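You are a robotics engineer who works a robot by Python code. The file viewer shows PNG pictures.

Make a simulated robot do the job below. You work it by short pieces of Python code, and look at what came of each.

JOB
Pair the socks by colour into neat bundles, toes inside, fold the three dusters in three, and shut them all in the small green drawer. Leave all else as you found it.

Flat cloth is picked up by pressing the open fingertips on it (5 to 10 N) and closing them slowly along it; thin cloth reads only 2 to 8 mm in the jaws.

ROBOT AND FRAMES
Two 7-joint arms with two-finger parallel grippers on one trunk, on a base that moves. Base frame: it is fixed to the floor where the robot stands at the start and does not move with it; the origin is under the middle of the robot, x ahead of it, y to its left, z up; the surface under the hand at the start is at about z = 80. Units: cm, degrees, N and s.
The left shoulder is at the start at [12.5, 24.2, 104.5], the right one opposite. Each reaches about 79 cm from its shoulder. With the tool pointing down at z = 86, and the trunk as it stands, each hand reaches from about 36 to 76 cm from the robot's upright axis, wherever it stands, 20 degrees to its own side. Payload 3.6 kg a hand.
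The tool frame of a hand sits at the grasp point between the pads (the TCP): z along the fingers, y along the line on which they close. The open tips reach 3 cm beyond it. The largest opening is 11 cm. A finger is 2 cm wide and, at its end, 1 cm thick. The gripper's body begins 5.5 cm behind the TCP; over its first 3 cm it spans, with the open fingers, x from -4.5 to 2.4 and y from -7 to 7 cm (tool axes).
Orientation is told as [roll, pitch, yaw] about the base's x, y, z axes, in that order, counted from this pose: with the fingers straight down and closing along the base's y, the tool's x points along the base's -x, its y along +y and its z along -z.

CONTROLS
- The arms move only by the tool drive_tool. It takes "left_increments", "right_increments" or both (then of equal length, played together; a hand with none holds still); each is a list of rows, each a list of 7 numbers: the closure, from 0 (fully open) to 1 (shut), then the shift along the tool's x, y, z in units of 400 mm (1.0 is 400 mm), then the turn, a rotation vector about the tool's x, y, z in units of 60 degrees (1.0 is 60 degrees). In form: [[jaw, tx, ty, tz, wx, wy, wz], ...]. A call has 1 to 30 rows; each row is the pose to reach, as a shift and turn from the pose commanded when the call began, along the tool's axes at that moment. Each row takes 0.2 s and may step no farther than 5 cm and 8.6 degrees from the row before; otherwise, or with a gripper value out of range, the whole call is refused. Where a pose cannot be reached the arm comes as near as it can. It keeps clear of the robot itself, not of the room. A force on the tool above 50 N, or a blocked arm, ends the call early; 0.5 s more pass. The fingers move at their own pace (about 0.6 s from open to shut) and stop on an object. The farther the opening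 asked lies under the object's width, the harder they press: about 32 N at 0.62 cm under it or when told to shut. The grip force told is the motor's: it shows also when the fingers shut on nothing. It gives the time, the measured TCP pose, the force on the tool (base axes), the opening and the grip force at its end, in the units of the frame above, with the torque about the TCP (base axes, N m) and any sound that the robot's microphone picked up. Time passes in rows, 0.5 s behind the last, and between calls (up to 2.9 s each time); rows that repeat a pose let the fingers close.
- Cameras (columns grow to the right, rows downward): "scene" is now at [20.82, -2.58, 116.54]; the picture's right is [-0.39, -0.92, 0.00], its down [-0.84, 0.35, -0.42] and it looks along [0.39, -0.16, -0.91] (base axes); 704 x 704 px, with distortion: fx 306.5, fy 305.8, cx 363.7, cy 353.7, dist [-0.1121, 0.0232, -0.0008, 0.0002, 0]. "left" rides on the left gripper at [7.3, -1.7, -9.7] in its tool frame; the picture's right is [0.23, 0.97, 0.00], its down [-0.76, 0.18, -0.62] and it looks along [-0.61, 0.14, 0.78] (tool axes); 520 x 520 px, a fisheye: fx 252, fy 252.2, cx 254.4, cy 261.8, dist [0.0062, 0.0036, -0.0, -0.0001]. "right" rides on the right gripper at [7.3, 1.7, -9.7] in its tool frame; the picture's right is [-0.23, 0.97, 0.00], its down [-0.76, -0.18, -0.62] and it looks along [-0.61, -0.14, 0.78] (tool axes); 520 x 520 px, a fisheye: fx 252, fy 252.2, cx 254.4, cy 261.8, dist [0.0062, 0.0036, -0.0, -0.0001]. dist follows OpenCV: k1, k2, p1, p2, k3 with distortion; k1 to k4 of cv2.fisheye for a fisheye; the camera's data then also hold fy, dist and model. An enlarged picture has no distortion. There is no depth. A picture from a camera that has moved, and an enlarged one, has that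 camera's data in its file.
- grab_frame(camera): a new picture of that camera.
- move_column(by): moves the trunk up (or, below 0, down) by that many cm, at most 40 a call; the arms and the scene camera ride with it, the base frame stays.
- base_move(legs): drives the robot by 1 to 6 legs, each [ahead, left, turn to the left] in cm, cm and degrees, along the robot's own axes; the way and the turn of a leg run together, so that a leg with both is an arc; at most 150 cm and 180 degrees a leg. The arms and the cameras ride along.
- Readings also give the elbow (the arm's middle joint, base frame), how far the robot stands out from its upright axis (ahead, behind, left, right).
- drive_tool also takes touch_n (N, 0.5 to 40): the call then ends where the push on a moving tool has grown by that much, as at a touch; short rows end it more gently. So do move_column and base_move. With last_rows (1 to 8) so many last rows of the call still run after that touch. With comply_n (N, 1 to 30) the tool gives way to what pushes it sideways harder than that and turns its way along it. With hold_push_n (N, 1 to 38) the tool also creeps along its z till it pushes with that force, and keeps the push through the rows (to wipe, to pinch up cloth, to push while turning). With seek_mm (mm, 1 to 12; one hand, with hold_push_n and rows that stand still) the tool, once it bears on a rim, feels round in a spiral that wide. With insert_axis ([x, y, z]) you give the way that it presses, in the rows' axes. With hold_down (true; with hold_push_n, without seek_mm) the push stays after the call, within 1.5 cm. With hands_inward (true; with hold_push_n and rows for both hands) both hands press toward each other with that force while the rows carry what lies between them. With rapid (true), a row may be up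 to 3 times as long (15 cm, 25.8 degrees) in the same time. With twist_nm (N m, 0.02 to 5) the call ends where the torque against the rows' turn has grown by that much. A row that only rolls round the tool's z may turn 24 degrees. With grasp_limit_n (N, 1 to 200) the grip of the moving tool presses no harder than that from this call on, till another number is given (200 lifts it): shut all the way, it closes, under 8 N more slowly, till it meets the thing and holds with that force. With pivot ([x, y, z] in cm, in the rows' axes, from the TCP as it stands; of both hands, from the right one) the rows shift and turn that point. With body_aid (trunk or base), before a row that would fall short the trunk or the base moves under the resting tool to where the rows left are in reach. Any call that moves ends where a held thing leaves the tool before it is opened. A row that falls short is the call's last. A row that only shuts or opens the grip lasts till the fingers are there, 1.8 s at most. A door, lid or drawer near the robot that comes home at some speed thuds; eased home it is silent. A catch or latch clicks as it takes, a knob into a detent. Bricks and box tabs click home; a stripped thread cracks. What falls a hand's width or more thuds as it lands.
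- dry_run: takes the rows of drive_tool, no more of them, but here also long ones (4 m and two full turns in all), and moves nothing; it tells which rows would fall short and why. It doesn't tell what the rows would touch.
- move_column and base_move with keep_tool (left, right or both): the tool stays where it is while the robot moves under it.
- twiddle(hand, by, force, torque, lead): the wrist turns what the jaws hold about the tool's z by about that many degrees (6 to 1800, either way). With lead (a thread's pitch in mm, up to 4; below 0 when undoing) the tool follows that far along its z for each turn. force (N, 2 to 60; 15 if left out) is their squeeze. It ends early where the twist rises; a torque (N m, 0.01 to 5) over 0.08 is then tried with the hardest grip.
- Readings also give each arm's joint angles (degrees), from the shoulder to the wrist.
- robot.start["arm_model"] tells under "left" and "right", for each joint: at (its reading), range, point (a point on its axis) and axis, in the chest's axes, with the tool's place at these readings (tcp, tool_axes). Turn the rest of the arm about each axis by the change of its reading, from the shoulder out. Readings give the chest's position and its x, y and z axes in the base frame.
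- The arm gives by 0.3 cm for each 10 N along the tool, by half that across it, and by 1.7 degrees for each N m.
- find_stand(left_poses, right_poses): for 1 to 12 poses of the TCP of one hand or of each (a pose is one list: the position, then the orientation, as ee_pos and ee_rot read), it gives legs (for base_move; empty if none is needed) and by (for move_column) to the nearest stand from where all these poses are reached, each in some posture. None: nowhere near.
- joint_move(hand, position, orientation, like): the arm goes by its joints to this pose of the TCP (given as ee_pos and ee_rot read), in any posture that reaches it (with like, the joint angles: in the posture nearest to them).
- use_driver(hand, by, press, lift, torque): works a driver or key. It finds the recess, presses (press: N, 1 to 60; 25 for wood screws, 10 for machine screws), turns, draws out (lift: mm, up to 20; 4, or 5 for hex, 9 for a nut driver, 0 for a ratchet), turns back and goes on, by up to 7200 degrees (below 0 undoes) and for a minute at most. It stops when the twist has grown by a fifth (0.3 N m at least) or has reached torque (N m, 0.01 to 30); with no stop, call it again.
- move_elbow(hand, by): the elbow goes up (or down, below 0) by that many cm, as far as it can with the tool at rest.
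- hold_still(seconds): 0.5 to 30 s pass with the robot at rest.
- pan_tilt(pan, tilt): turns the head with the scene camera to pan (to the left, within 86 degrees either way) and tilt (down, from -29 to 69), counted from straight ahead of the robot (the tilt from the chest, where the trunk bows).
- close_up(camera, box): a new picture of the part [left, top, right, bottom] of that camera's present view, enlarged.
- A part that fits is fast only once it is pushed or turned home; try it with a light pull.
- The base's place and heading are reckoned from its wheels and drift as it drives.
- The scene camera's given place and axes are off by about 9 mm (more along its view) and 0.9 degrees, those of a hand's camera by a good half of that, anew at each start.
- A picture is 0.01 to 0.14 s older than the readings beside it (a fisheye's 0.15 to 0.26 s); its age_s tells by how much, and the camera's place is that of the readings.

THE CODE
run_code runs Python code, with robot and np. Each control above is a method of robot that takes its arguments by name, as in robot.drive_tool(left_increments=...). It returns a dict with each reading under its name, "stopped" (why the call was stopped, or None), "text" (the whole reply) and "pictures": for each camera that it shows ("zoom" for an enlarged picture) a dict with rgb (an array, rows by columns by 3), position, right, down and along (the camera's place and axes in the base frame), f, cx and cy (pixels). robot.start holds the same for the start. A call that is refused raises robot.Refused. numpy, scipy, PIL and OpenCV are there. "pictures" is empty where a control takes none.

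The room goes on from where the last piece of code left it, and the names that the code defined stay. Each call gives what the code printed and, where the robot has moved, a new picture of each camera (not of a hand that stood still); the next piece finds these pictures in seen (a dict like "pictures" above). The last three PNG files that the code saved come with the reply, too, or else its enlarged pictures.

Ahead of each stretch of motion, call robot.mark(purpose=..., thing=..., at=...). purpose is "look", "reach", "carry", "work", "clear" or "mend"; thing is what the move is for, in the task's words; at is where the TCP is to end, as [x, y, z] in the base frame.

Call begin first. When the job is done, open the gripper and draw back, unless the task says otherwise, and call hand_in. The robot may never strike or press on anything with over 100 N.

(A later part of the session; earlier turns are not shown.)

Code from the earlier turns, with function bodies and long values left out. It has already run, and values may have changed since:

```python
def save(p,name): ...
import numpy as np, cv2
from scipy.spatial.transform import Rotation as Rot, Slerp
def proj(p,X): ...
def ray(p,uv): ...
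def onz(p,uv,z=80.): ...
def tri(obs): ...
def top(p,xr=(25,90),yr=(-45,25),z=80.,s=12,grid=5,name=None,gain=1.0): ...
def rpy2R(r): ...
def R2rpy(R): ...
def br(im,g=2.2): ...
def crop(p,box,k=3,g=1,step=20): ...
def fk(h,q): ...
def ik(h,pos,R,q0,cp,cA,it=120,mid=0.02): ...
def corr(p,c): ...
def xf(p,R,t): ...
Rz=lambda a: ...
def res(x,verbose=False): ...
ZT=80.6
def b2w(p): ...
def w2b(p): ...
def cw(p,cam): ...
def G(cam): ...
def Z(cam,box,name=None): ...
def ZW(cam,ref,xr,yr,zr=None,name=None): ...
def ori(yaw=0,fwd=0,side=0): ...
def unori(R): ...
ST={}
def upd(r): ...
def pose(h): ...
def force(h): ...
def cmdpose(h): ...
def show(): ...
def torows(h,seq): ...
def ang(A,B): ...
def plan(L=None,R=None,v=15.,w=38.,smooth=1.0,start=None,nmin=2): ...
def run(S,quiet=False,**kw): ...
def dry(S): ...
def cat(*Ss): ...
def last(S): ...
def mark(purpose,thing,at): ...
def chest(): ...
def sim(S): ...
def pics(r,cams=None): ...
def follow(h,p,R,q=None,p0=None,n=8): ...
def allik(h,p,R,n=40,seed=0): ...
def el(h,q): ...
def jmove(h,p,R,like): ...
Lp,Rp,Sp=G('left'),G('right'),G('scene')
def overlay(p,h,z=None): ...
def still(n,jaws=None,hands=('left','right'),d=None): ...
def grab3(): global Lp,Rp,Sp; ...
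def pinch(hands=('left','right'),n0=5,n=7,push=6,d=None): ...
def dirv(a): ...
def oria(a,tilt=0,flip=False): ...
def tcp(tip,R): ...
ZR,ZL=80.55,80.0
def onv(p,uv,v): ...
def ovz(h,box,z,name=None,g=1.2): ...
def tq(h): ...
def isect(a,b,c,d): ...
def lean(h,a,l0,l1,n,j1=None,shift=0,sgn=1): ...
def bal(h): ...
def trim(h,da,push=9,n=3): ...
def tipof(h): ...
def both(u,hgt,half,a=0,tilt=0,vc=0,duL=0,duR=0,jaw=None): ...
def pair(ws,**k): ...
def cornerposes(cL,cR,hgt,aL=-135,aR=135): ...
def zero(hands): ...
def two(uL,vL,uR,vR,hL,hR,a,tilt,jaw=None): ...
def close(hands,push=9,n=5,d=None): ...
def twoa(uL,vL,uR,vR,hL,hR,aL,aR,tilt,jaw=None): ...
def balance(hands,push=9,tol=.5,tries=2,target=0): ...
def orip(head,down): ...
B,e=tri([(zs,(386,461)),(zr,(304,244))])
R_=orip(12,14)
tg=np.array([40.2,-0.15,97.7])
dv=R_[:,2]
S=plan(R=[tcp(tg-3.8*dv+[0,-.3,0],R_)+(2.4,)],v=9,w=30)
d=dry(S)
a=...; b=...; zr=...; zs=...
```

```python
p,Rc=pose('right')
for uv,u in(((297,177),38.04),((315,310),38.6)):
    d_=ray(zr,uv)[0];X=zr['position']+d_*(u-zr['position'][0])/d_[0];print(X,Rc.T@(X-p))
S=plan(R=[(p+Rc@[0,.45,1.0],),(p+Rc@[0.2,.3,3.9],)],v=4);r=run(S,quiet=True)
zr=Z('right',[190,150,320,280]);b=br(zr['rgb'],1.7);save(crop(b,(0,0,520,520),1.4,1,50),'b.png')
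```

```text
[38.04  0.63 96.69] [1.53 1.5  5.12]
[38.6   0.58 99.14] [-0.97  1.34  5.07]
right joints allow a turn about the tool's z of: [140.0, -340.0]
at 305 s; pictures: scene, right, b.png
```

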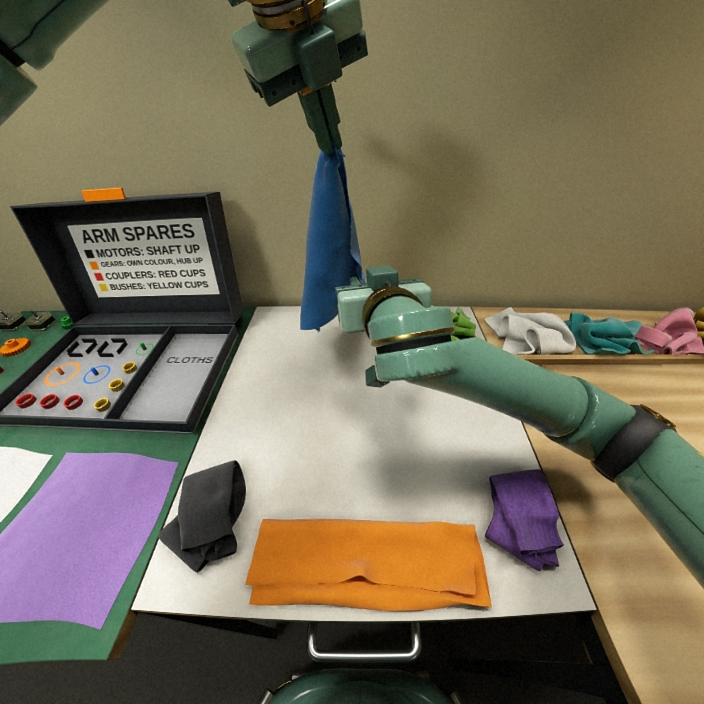

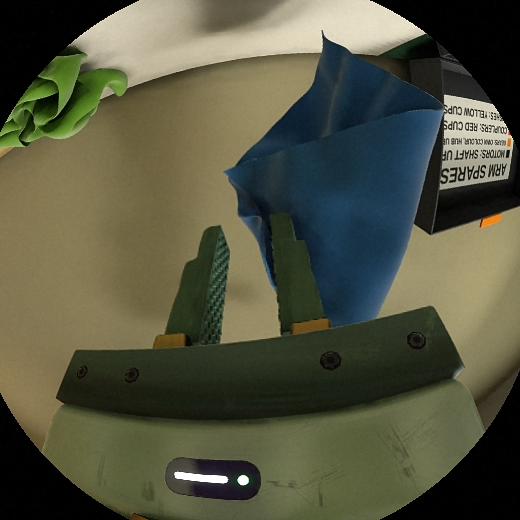

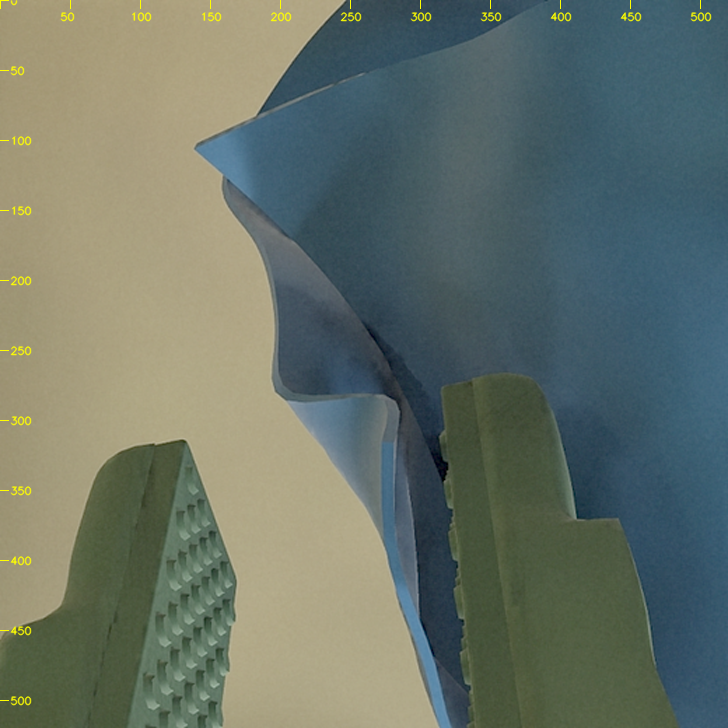

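```python
p,Rc=pose('right')
S={'right':[(p+Rc@[0,.25,.2],Rc,1.7),(p+Rc@[0,.5,.4],Rc,.9),(p+Rc@[0,.6,.4],Rc,0),(p+Rc@[0,.6,.4],Rc,0)]}
r=run(S)
mark('work','blue duster, spread',[31,10,109])
Rm=Slerp([0,1],Rot.from_matrix([Rc,ori(95,20,10)]))(.5).as_matrix()
S=plan(L=[tcp([38,8,112.5],ori(150,24,-10)),tcp([34,10,106],ori(90,20,-5))],R=[tcp([37,-6.5,101],Rm),tcp([34,-10,106.5],ori(95,20,10))],v=10,w=36)
print([float(round(np.linalg.norm((a[0]+3*a[1][:,2])-(b[0]+3*b[1][:,2])),1)) for a,b in zip(S['left'],S['right'])])
sim(S);d=dry(S)
if 'every row' in d['text'] and ST['right_grip_width']>.04: r=run(S)
```

```text
right joints allow a turn about the tool's z of: [140.0, -340.0]
L [ 39.5    5.03 118.05] [-152.9   27.9  -10.2] F [-0.1  0.   0.5] w 0.25 g 24.1 q [ 137    9  -81   56 -124  113   43] el [ 14.  27. 121.]
R [37.68 -0.09 98.14] [41.7 71.7 40.4] F [ 0.4 -0.2  0.1] w 0.2 g 32.0 q [ 80  17 -64 112  30 -97  91] el [ 14. -30.  92.]
t 305.5 stopped None
[18.3, 18.0, 17.7, 17.4, 17.3, 17.4, 17.6, 18.0, 18.2, 18.2, 18.0, 17.9, 17.9, 18.1, 18.4, 18.8, 19.3, 19.8, 20.0]
left max err 0.03 q [ 138.   26.  -93.   88. -112.  107.  -60.] elbow [ 12.  36. 120.]
right max err 0.02 q [ 122.   28.  -69.   90.  133. -125.   13.] elbow [ 14. -36. 113.]
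dry 19 rows: every row is in reach
left joints allow a turn about the tool's z of: [110.0, -260.0] | right joints allow a turn about the tool's z of: [200.0, -210.0]
L [ 33.01  10.24 108.79] [90.2 19.8 -4.7] F [0.1 0.2 0.5] w 0.25 g 23.3 q [ 138   26  -92   88 -113  108  -60] el [ 12.  36. 119.]
R [ 32.9  -10.52 109.3 ] [94.9 20.3 10.2] F [ 0.2 -0.2 -0.5] w 0.2 g 31.9 q [ 122   28  -69   90  133 -125   14] el [ 14. -36. 113.]
t 310.2 stopped None
at 311 s; pictures: scene, right, left
```

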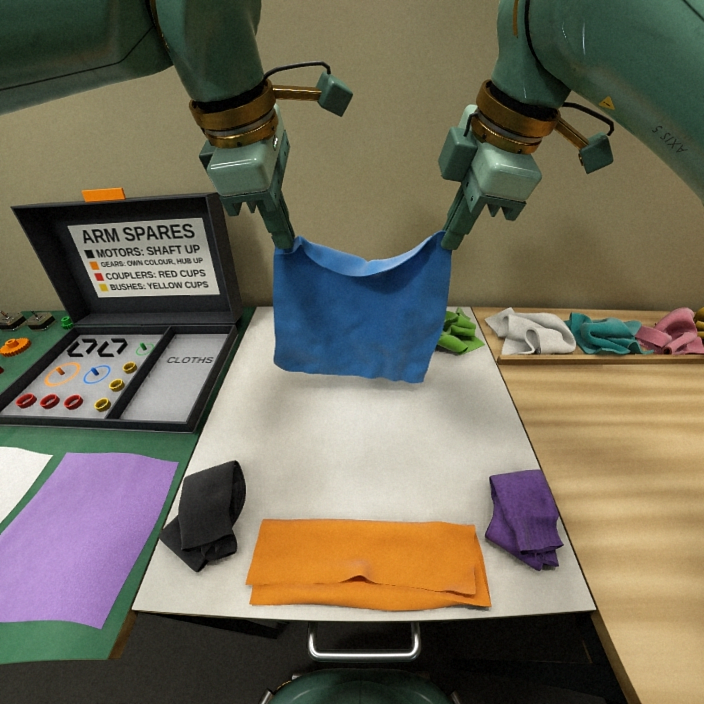

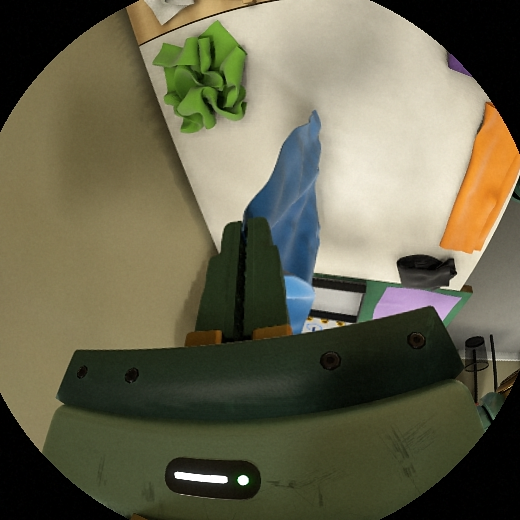

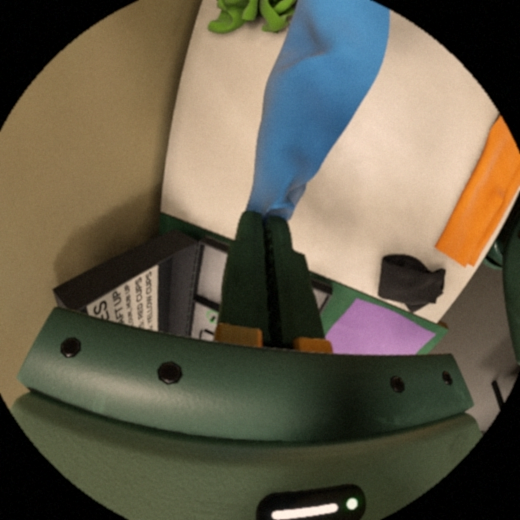

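```python
grab3();zs=Z('scene',[255,215,465,425],'a.png')
def onu(p,uv,u):
    d=ray(p,uv);t=(u-p['position'][0])/d[:,0];return p['position']+d*t[:,None]
print(tri([(Sp,(423,383)),(Rp,(315,111))]))
print(onu(Sp,[(275,369),(423,383),(274,250),(451,250)],34))
print(tipof('left'),tipof('right'))
```

```text
(array([ 33.03, -10.03,  81.82]), [0.26, 0.26])
[[ 34.    15.26  83.94]
 [ 34.   -10.56  80.5 ]
 [ 34.    11.4  105.24]
 [ 34.   -10.85 105.32]]
[ 34.02  10.01 105.98] [ 33.94 -10.02 106.53]
at 312 s; pictures: a.png
```

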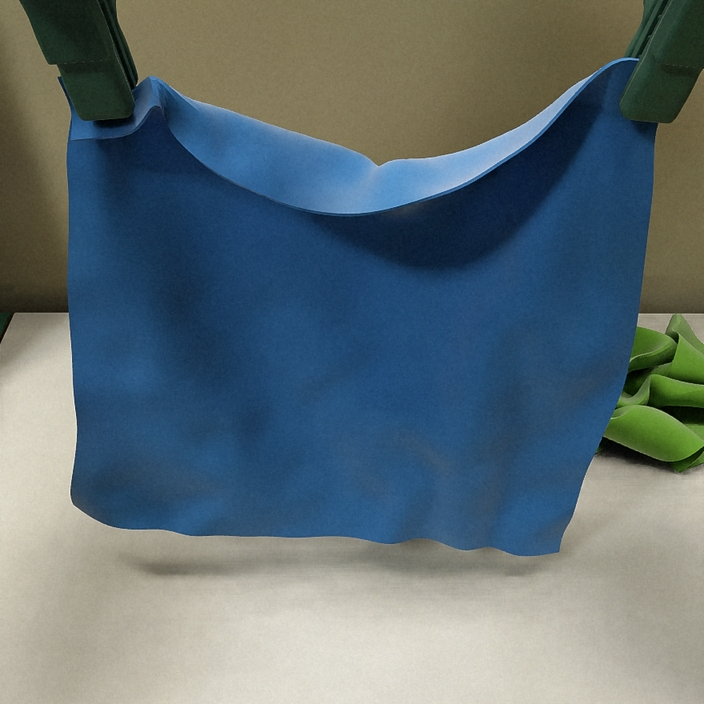

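```python
mark('work','blue duster, lay flat',[14,11.6,92])
S=pair([twoa(37,11.6,37,-11.6,23.5,25.2,0,0,15),twoa(34,11.6,33,-11.6,19.5,21.2,0,0,12),twoa(24,11.6,22.3,-11.6,13.2,14.2,0,0,8),twoa(14.2,11.6,12.3,-11.6,9.2,9.9,0,0,3)],v=[7,7,9,8])
d=dry(S)
if 'every row' in d['text']:
    r=run(S);grab3()
    a=top(Lp,(8,40),(-20,20),ZL,14);b=top(Rp,(8,40),(-20,20),ZR,14);c=top(Sp,(8,40),(-20,20),ZT-.2,14);save(np.vstack([np.hstack([a,b]),np.hstack([c,c*0])]),'a.png')
```

```text
dry 23 rows: every row is in reach
left joints allow a turn about the tool's z of: [140.0, -230.0] | right joints allow a turn about the tool's z of: [170.0, -250.0]
L [14.12 11.66 92.12] [90.1  3.1 -0.1] F [ 0.3 -0.5  0.1] w 0.25 g 23.4 q [ 123   36  -92  132 -112  106  -28] el [ 13.  41. 112.]
R [ 12.02 -11.64  93.48] [89.9  3.  -0. ] F [0.3 0.4 0. ] w 0.2 g 31.7 q [ 119   38  -84  136  141 -114   46] el [ 12. -40. 110.]
t 317.0 stopped None
at 317 s; pictures: scene, right, left, a.png
```

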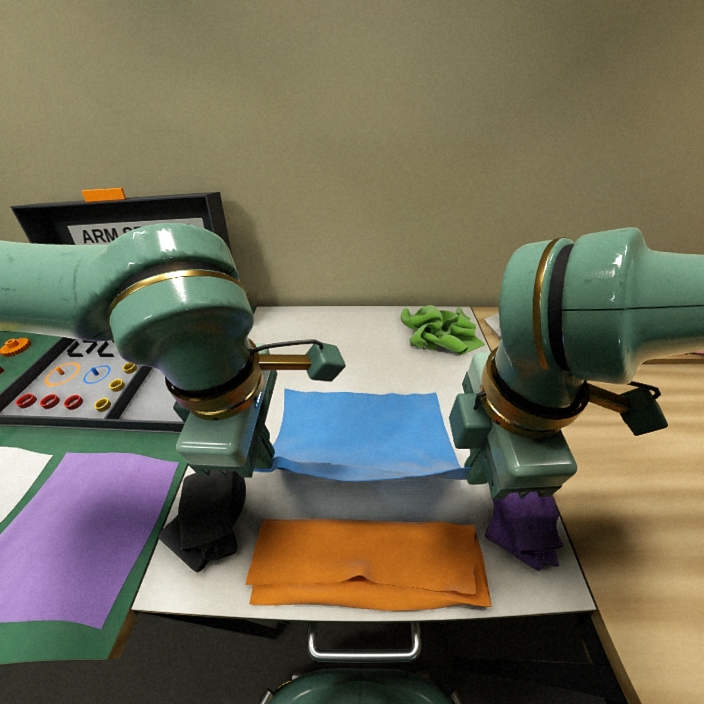

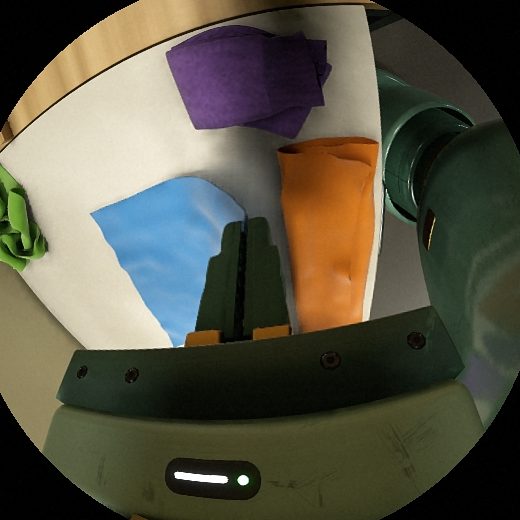

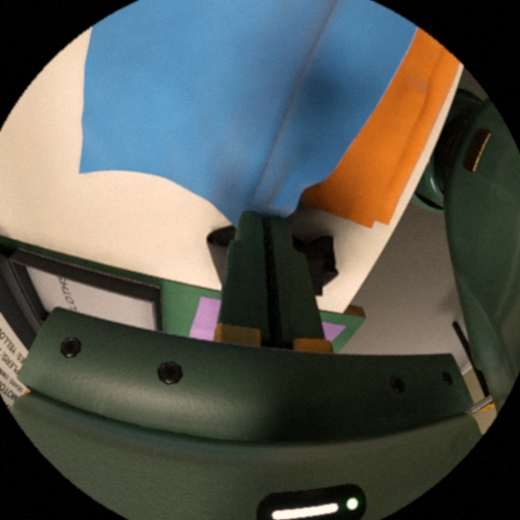

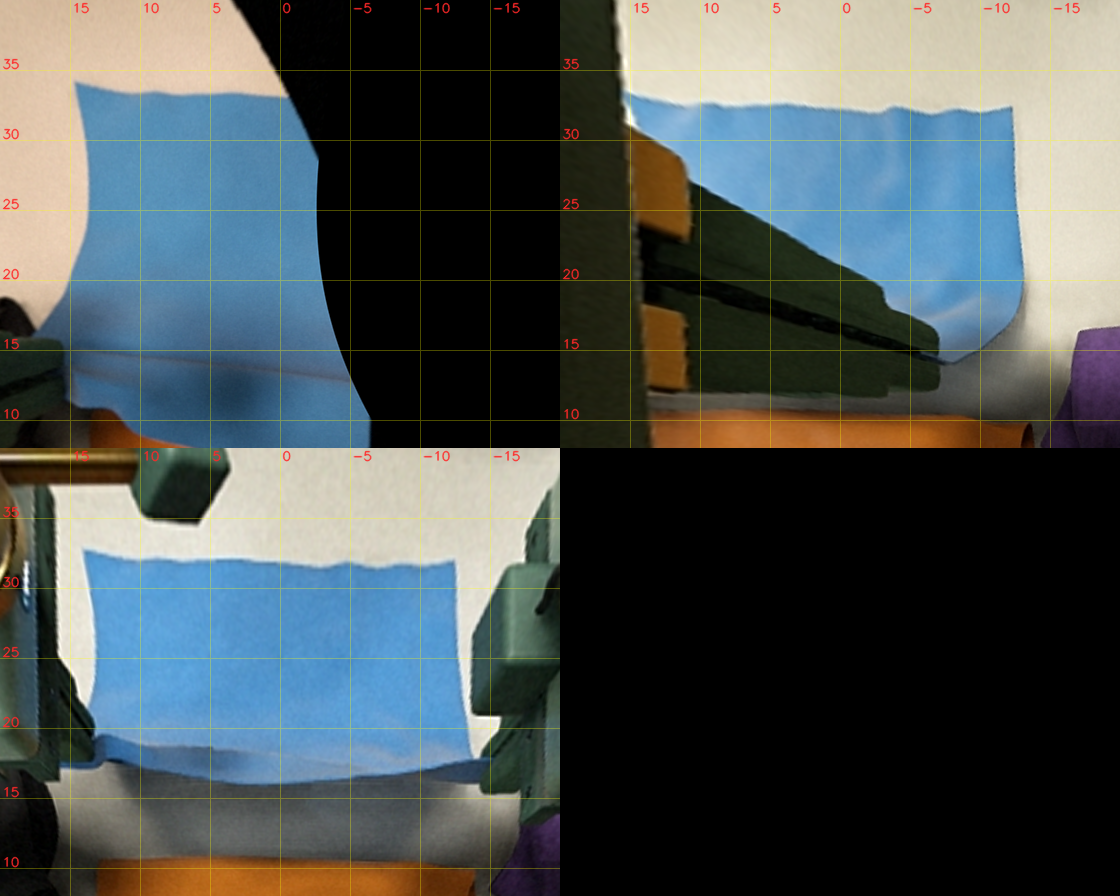

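```python
mark('work','blue duster, first fold',[20,11.9,84])
S=pair([twoa(14.0,11.7,13.2,-11.5,4.8,6.8,0,0,-8),twoa(16.4,11.8,17.2,-11.35,3.6,5.0,0,0,(-28,-24)),twoa(18.2,11.9,19.9,-11.25,1.3,1.5,0,0,(-40,-30))],v=6,w=30)
d=dry(S)
if 'every row' in d['text']:
    r=run(S);grab3();top(Sp,(5,40),(-22,22),ZT-.2,20,name='a.png')
```

```text
dry 14 rows: every row is in reach
left joints allow a turn about the tool's z of: [100.0, -240.0] | right joints allow a turn about the tool's z of: [170.0, -210.0]
L [20.1  11.84 83.64] [ 89.8 -39.5   0.1] F [-0.3 -0.2  0.2] w 0.25 g 23.7 q [ 109   25 -105   87  -93  119  -71] el [ 16.  35. 105.]
R [ 21.46 -11.25  84.63] [ 90.3 -30.2  -0. ] F [ 0.   0.1 -0.1] w 0.2 g 31.9 q [ 104   28  -92   92  158 -124   18] el [ 16. -36. 103.]
t 320.2 stopped None
at 320 s; pictures: scene, right, left, a.png
```

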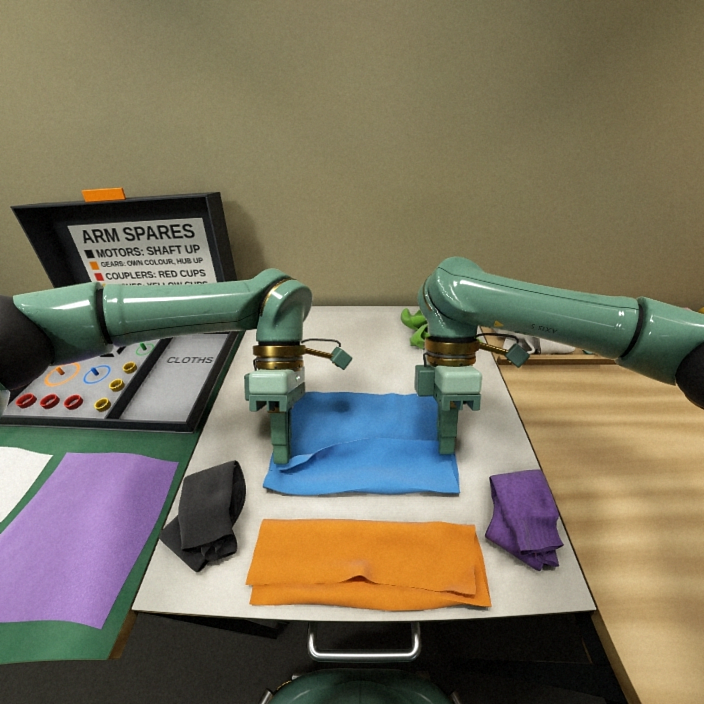

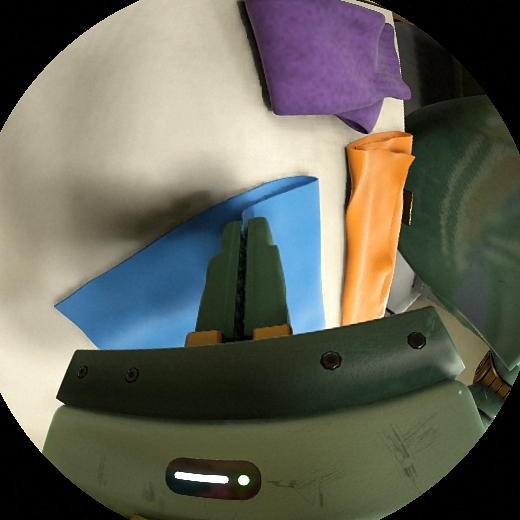

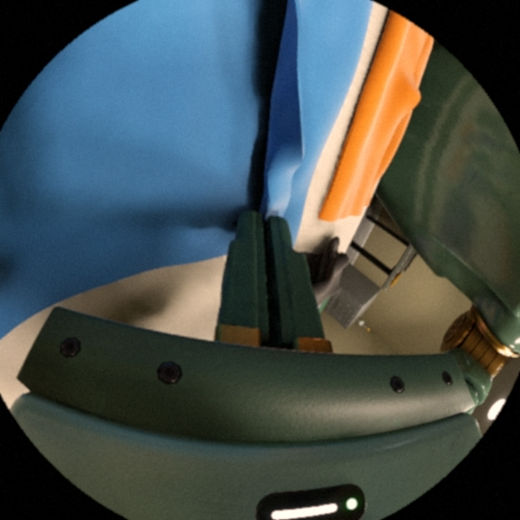

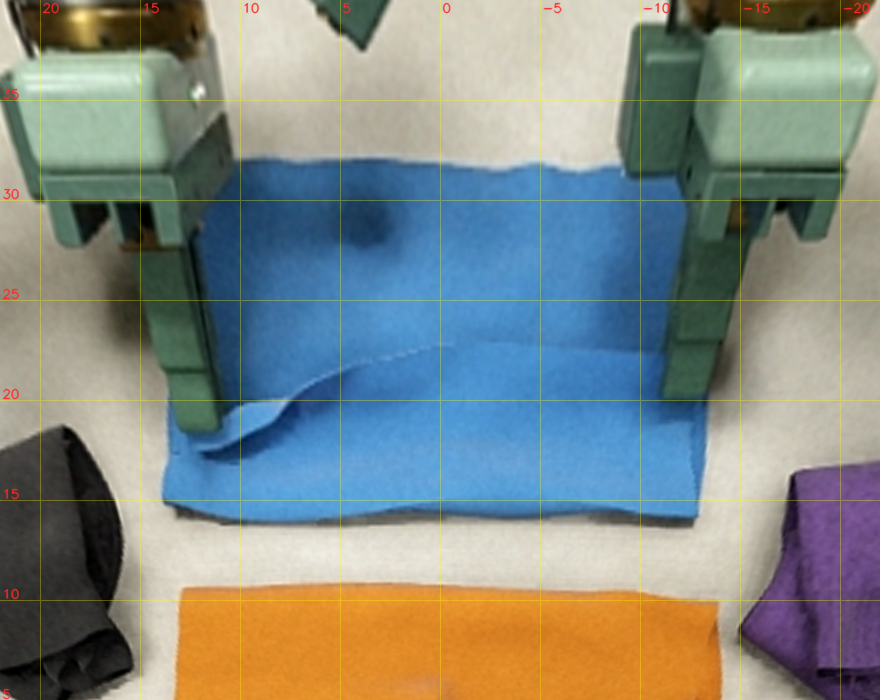

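```python
mark('reach','blue duster, far corners',[30.3,12.4,85.5])
OP=2.9
S=pair([twoa(18.3,11.9,20.0,-11.25,1.4,1.3,0,0,(-40,-30),1.6),twoa(23.3,12.1,23.5,-11.5,1.15,1.3,0,0,(-32,-25)),twoa(26.5,12.3,26.5,-11.2,4,4,0,0,-10,OP),twoa(30.4,12.4,29.7,-10.9,2.3,2.3,0,0,0)],v=[.4,5,9,8],w=35)
d=dry(S)
if 'every row' in d['text']:
    r=run(S);grab3();top(Sp,(5,40),(-22,22),ZT-.2,20,name='b.png')
    zl,a=ovz('left',[170,130,350,310],ZL);zr,b=ovz('right',[160,130,340,310],ZR-.1);save(np.hstack([a,b]),'a.png')
```

```text
dry 15 rows: every row is in reach
left joints allow a turn about the tool's z of: [120.0, -250.0] | right joints allow a turn about the tool's z of: [200.0, -210.0]
L [30.48 12.47 85.23] [89.7 -0.6  0.1] F [-0.2  0.2  0.1] w 2.7 g 0.1 q [ 116   28 -102   93 -112   98  -56] el [ 16.  37. 108.]
R [ 29.61 -10.9   85.83] [89.9 -0.  -0.4] F [ 0.1  0.1 -0.2] w 2.98 g 0.0 q [ 102   28  -82   96  126 -118   17] el [ 15. -36. 102.]
t 323.7 stopped None
at 324 s; pictures: scene, right, left, b.png, a.png
```

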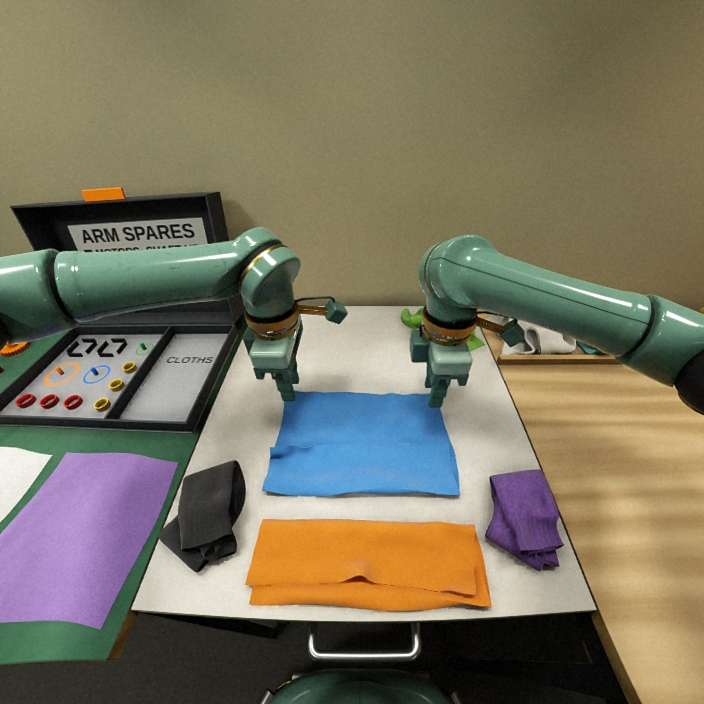

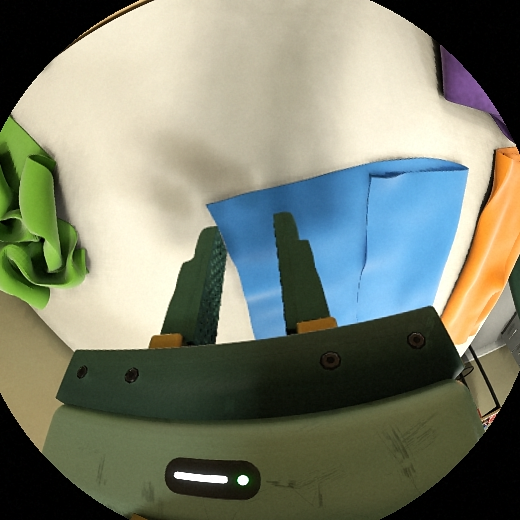

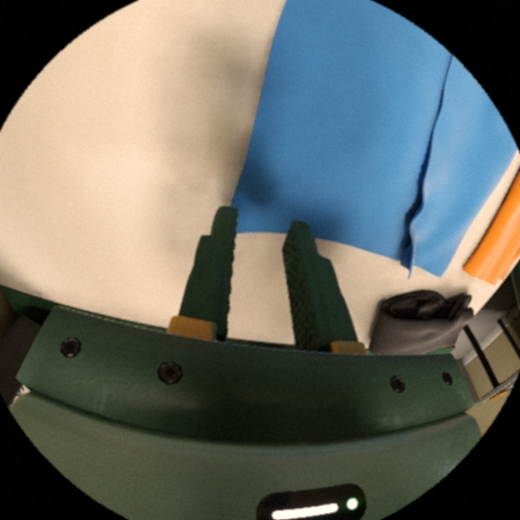

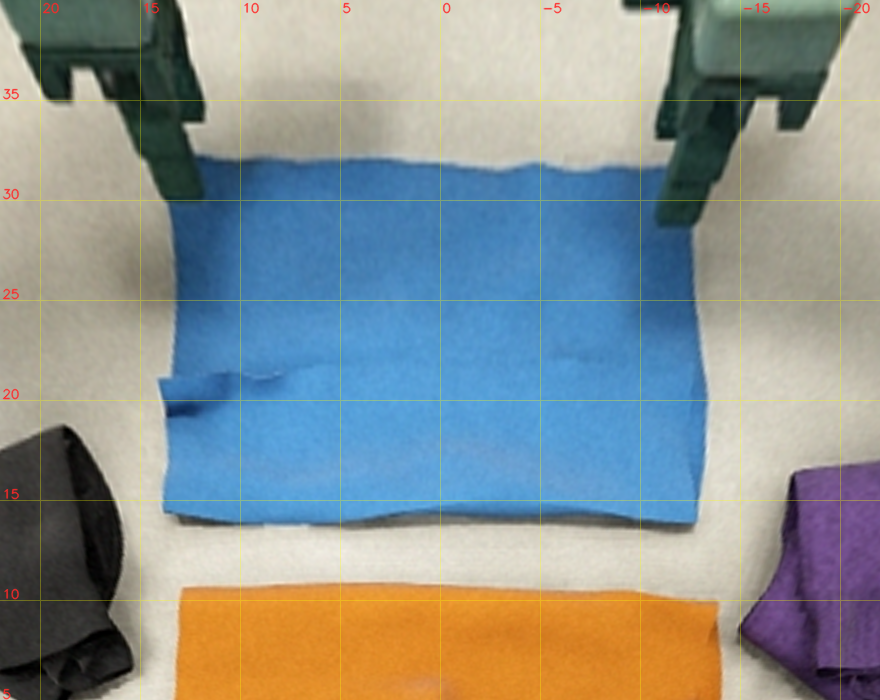

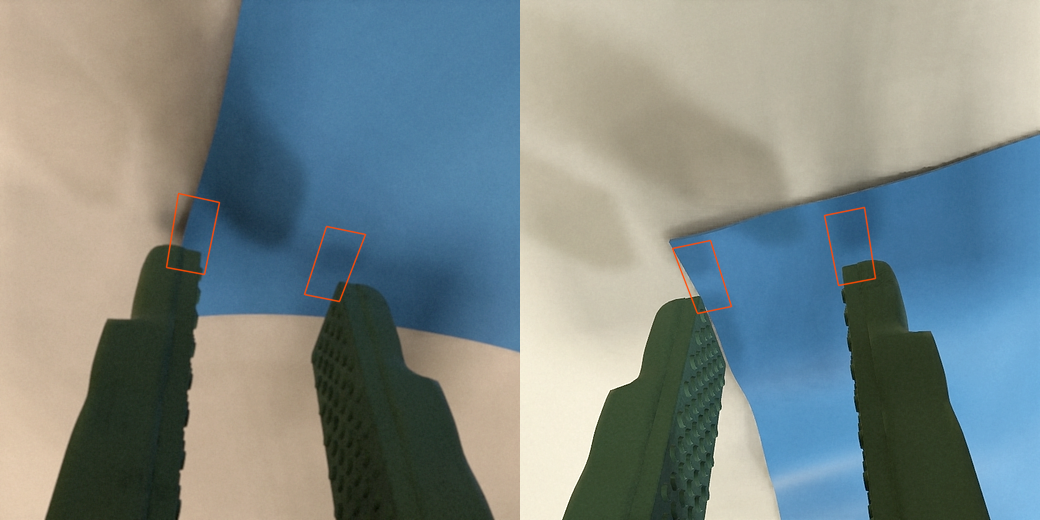

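```python
def down_and_pinch(tL,tR,dshift,lean=(0.3,0.3),hgt=.35,push=9):
    S=plan(L=[tcp([tL[0],tL[1],ZL+hgt],oria(tL[2],lean[0]))] if tL else None,R=[tcp([tR[0],tR[1],ZR+hgt],oria(tR[2],lean[1]))] if tR else None,v=4)
    hands=tuple(S);run(S,quiet=True);zero(hands)
    run(still(3,None,hands),hold_push_n=push,quiet=True)
    if balance(hands,push): return close(hands,push,n=5,d=dshift)
    print('not balanced')
r=down_and_pinch((30.2,12.6,0),(29.5,-10.9,0),[-1.0,0,0],lean=(0,0))
grab3();top(Sp,(5,40),(-22,22),ZT-.2,20,name='a.png');
```

```text
left joints allow a turn about the tool's z of: [120.0, -250.0] | right joints allow a turn about the tool's z of: [200.0, -210.0]
left joints allow a turn about the tool's z of: [120.0, -250.0] | right joints allow a turn about the tool's z of: [190.0, -210.0]
bal {'left': (0.79, 10.6), 'right': (-0.06, 10.6)}
bal {'left': (0.67, 8.1), 'right': (0.23, 7.7)}
bal {'left': (0.01, 10.2), 'right': (-0.18, 7.2)}
left joints allow a turn about the tool's z of: [120.0, -250.0] | right joints allow a turn about the tool's z of: [190.0, -210.0]
L [29.33 12.49 82.96] [89.9 -0.2  0.1] F [ 1.6 -2.   7.6] w 0.62 g 23.3 q [ 113   29 -103   96 -115   96  -52] el [ 15.  37. 107.]
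R [ 28.55 -10.84  83.48] [90.2  0.3  0.2] F [2.1 1.1 7. ] w 0.25 g 26.1 q [  98   30  -82   98  121 -116   16] el [ 15. -36. 101.]
t 329.9 stopped None
at 330 s; pictures: scene, right, left, a.png
```

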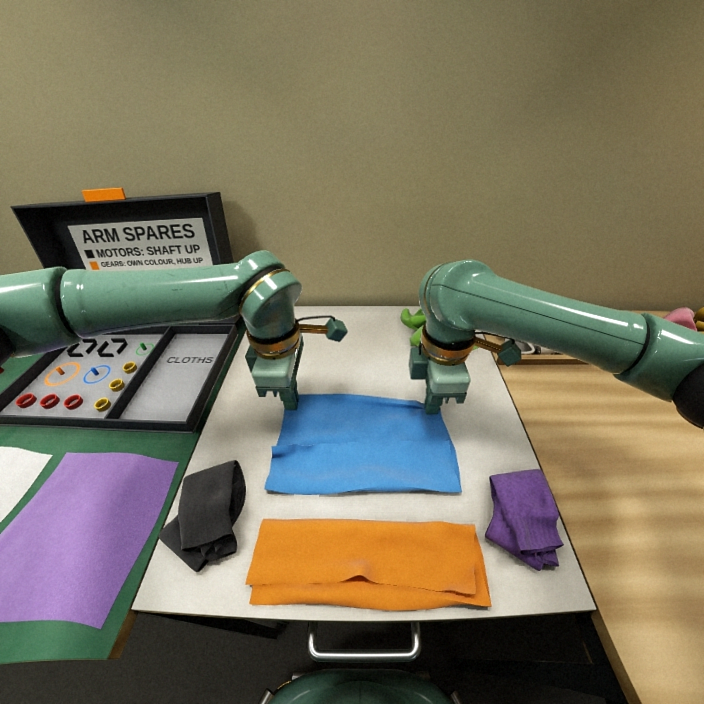

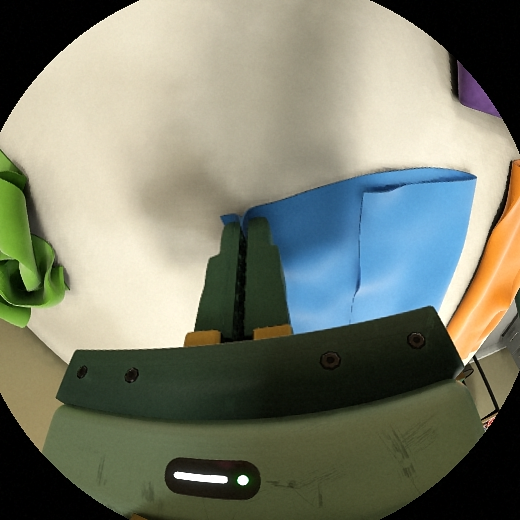

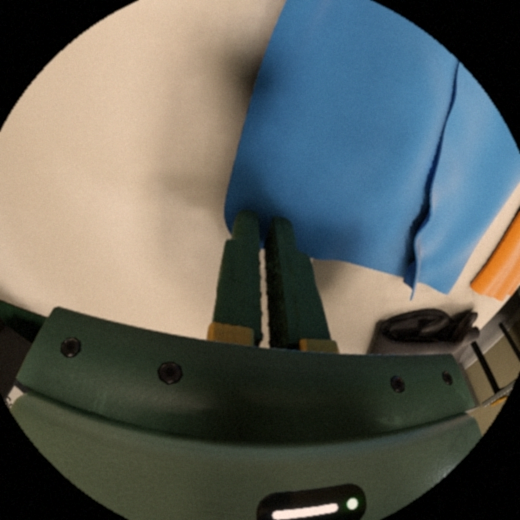

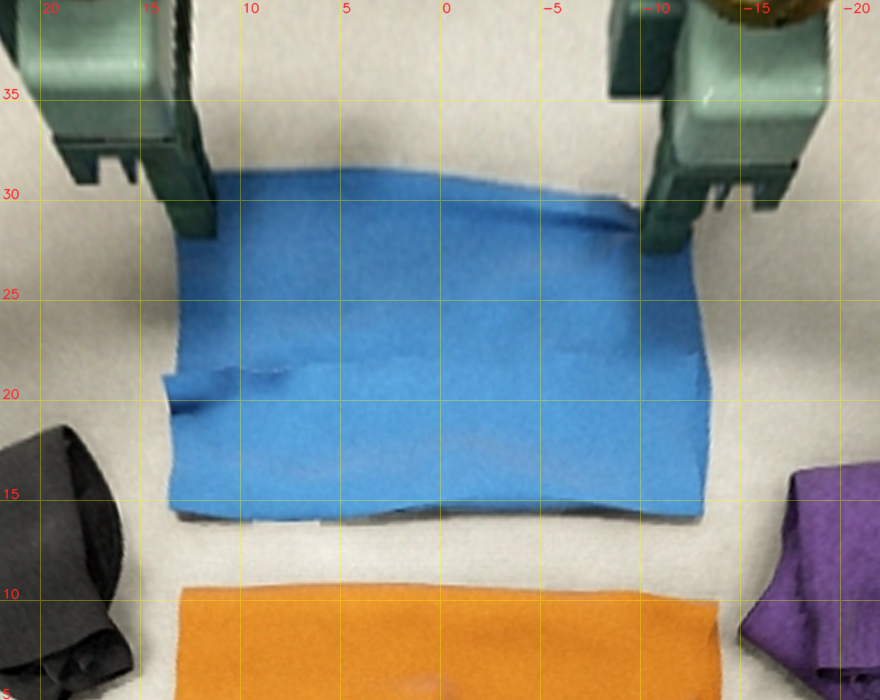

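```python
z=Z('left',[205,170,325,290]);save(br(z['rgb'],1.6),'a.png');z=Z('scene',[262,370,332,440]);save(br(z['rgb'],1.4),'b.png')
```

```text
at 330 s; pictures: a.png, b.png
```

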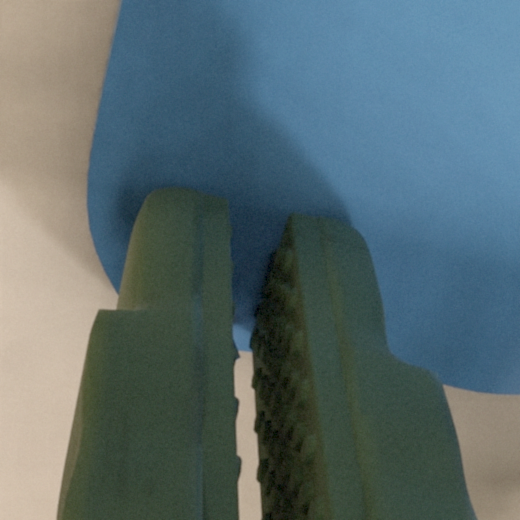

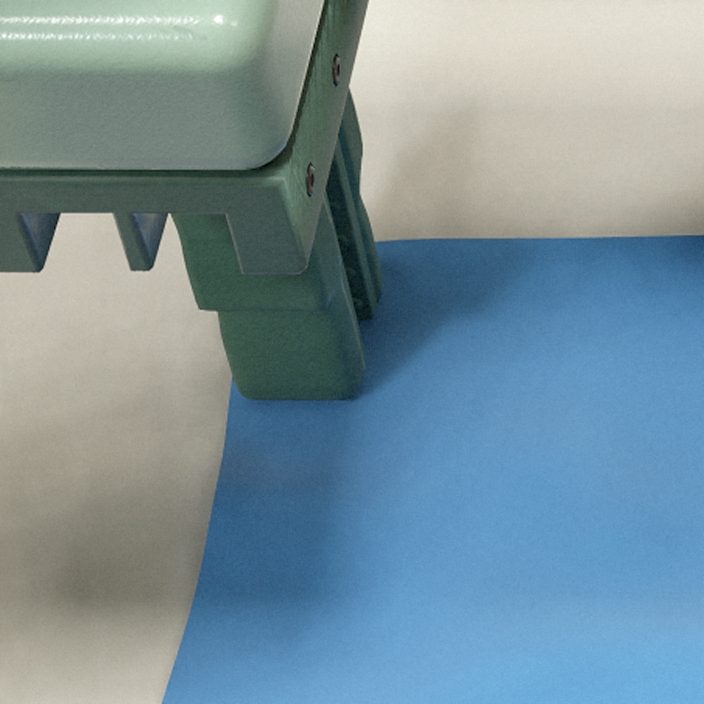

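```python
import inspect
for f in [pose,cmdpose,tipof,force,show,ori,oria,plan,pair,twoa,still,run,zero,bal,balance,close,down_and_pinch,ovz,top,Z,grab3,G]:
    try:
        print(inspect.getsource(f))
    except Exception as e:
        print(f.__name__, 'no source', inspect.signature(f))
show()
```

```text
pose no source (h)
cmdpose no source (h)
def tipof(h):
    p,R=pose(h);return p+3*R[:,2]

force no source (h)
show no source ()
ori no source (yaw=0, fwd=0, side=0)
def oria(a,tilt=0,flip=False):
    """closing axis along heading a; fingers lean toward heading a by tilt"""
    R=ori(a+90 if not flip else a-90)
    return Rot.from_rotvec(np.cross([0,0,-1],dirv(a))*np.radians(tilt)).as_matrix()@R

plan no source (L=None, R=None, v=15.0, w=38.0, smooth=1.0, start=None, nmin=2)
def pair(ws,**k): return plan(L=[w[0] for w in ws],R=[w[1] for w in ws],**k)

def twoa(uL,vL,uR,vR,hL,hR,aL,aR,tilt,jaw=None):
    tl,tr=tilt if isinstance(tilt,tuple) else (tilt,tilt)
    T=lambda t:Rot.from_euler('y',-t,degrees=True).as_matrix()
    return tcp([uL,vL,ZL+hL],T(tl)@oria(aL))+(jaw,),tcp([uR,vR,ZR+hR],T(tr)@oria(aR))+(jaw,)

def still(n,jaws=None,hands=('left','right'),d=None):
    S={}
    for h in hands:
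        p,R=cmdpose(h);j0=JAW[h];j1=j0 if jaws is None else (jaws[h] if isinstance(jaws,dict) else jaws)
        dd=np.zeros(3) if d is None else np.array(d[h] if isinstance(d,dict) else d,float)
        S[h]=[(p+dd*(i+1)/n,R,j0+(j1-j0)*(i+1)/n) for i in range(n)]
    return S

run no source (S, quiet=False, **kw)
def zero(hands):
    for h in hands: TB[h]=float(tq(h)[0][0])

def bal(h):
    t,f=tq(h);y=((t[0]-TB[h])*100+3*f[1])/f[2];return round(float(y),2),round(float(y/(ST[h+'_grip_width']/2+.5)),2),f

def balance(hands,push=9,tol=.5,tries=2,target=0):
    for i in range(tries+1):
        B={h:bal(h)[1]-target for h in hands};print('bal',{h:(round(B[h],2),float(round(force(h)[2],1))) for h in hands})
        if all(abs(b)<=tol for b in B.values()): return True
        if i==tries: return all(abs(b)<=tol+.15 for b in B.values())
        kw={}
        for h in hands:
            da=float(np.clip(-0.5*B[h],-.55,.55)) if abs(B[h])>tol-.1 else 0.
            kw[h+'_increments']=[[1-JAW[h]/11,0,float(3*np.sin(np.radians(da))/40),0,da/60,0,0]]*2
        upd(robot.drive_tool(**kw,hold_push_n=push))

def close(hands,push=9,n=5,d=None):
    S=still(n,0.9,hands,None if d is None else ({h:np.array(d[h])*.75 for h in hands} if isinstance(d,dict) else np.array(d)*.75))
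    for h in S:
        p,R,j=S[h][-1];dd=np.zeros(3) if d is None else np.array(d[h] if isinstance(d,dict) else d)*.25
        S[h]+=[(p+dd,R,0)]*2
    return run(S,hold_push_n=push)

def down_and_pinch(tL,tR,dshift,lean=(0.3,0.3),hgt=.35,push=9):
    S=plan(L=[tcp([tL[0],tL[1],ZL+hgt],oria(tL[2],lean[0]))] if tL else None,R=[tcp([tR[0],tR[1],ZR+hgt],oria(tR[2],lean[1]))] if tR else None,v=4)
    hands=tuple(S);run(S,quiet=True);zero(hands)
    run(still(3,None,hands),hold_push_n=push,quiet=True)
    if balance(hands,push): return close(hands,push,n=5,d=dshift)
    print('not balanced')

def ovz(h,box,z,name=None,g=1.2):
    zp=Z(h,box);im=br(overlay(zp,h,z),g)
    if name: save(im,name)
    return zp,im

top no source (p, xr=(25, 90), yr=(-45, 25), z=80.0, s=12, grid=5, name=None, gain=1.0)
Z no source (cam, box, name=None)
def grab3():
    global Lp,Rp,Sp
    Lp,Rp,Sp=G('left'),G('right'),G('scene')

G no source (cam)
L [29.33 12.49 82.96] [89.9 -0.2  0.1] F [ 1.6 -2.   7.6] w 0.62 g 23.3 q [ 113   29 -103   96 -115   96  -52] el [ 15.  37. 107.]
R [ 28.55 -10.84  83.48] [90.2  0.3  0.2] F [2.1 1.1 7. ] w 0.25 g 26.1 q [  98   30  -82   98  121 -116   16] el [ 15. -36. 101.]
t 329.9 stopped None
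at 330 s; pictures: none, as the robot has not moved
```

```python
grab3()
save(Sp['rgb'],'s.png')
top(Sp,(-5,60),(-30,30),80.3,s=14,name='top.png',gain=1.2)
zp=Z('left',[130,200,390,460],'zl.png')
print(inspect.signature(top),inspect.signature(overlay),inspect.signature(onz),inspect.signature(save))
```

```text
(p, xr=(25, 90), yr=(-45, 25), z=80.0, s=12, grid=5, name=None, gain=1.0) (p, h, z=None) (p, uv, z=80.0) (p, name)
at 330 s; pictures: s.png, top.png, zl.png
```

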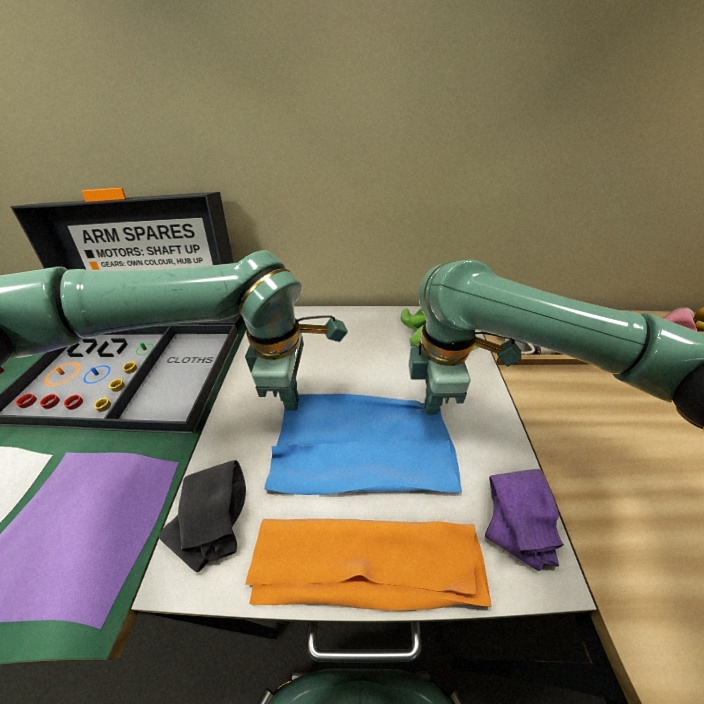

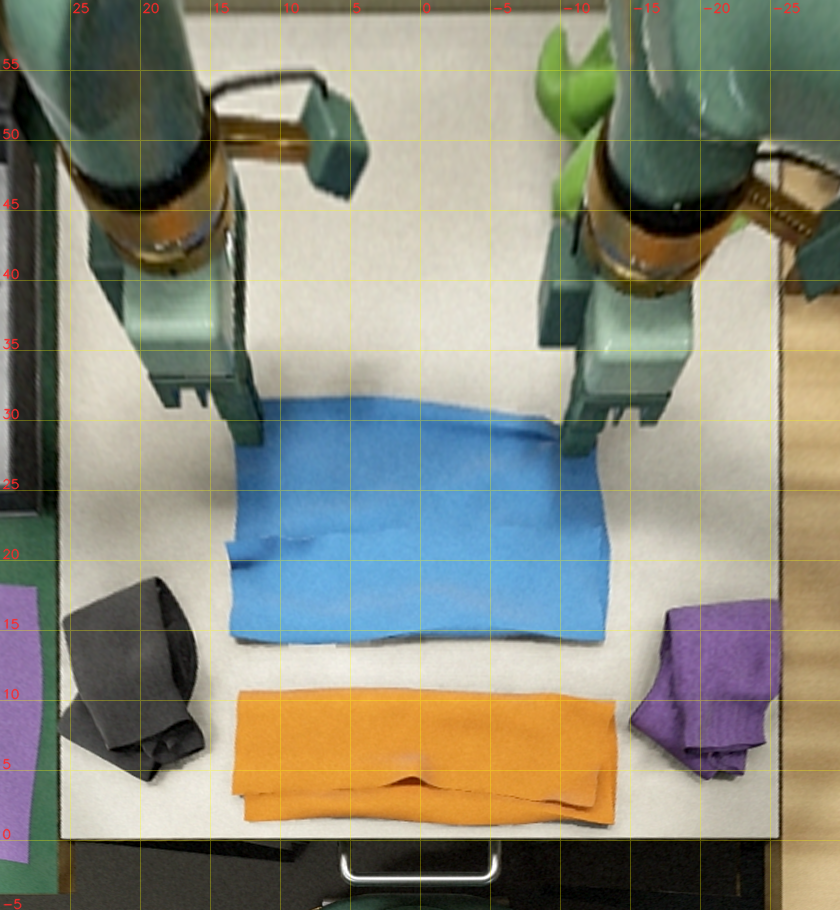

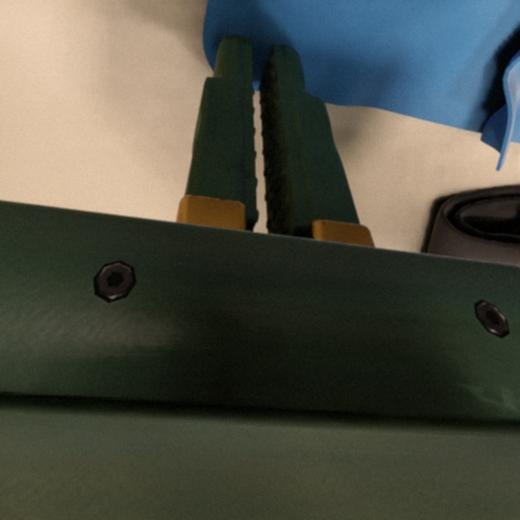

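```python
mark('work','blue duster: second fold',[29,12.5,85])
S=pair([twoa(29.1,12.49,28.35,-10.84,2.0,2.0,0,0,0,0)],v=5)
r=run(S)
grab3()
zp=Z('left',[160,170,340,350],'zl.png')
zp=Z('scene',[230,340,500,610],'zs.png')
```

```text
left joints allow a turn about the tool's z of: [120.0, -250.0] | right joints allow a turn about the tool's z of: [190.0, -210.0]
L [29.01 12.52 84.83] [90.1 -0.5  0.2] F [-0.2 -0.2  0.1] w 0.2 g 9.7 q [ 115   29 -102   97 -113   98  -53] el [ 15.  38. 108.]
R [ 28.46 -10.89  85.32] [90.1 -0.1  0.1] F [-0.   0.3 -0.1] w 0.25 g 25.9 q [ 101   30  -83   99  125 -117   18] el [ 15. -37. 102.]
t 332.1 stopped None
at 332 s; pictures: scene, right, left, zl.png, zs.png
```

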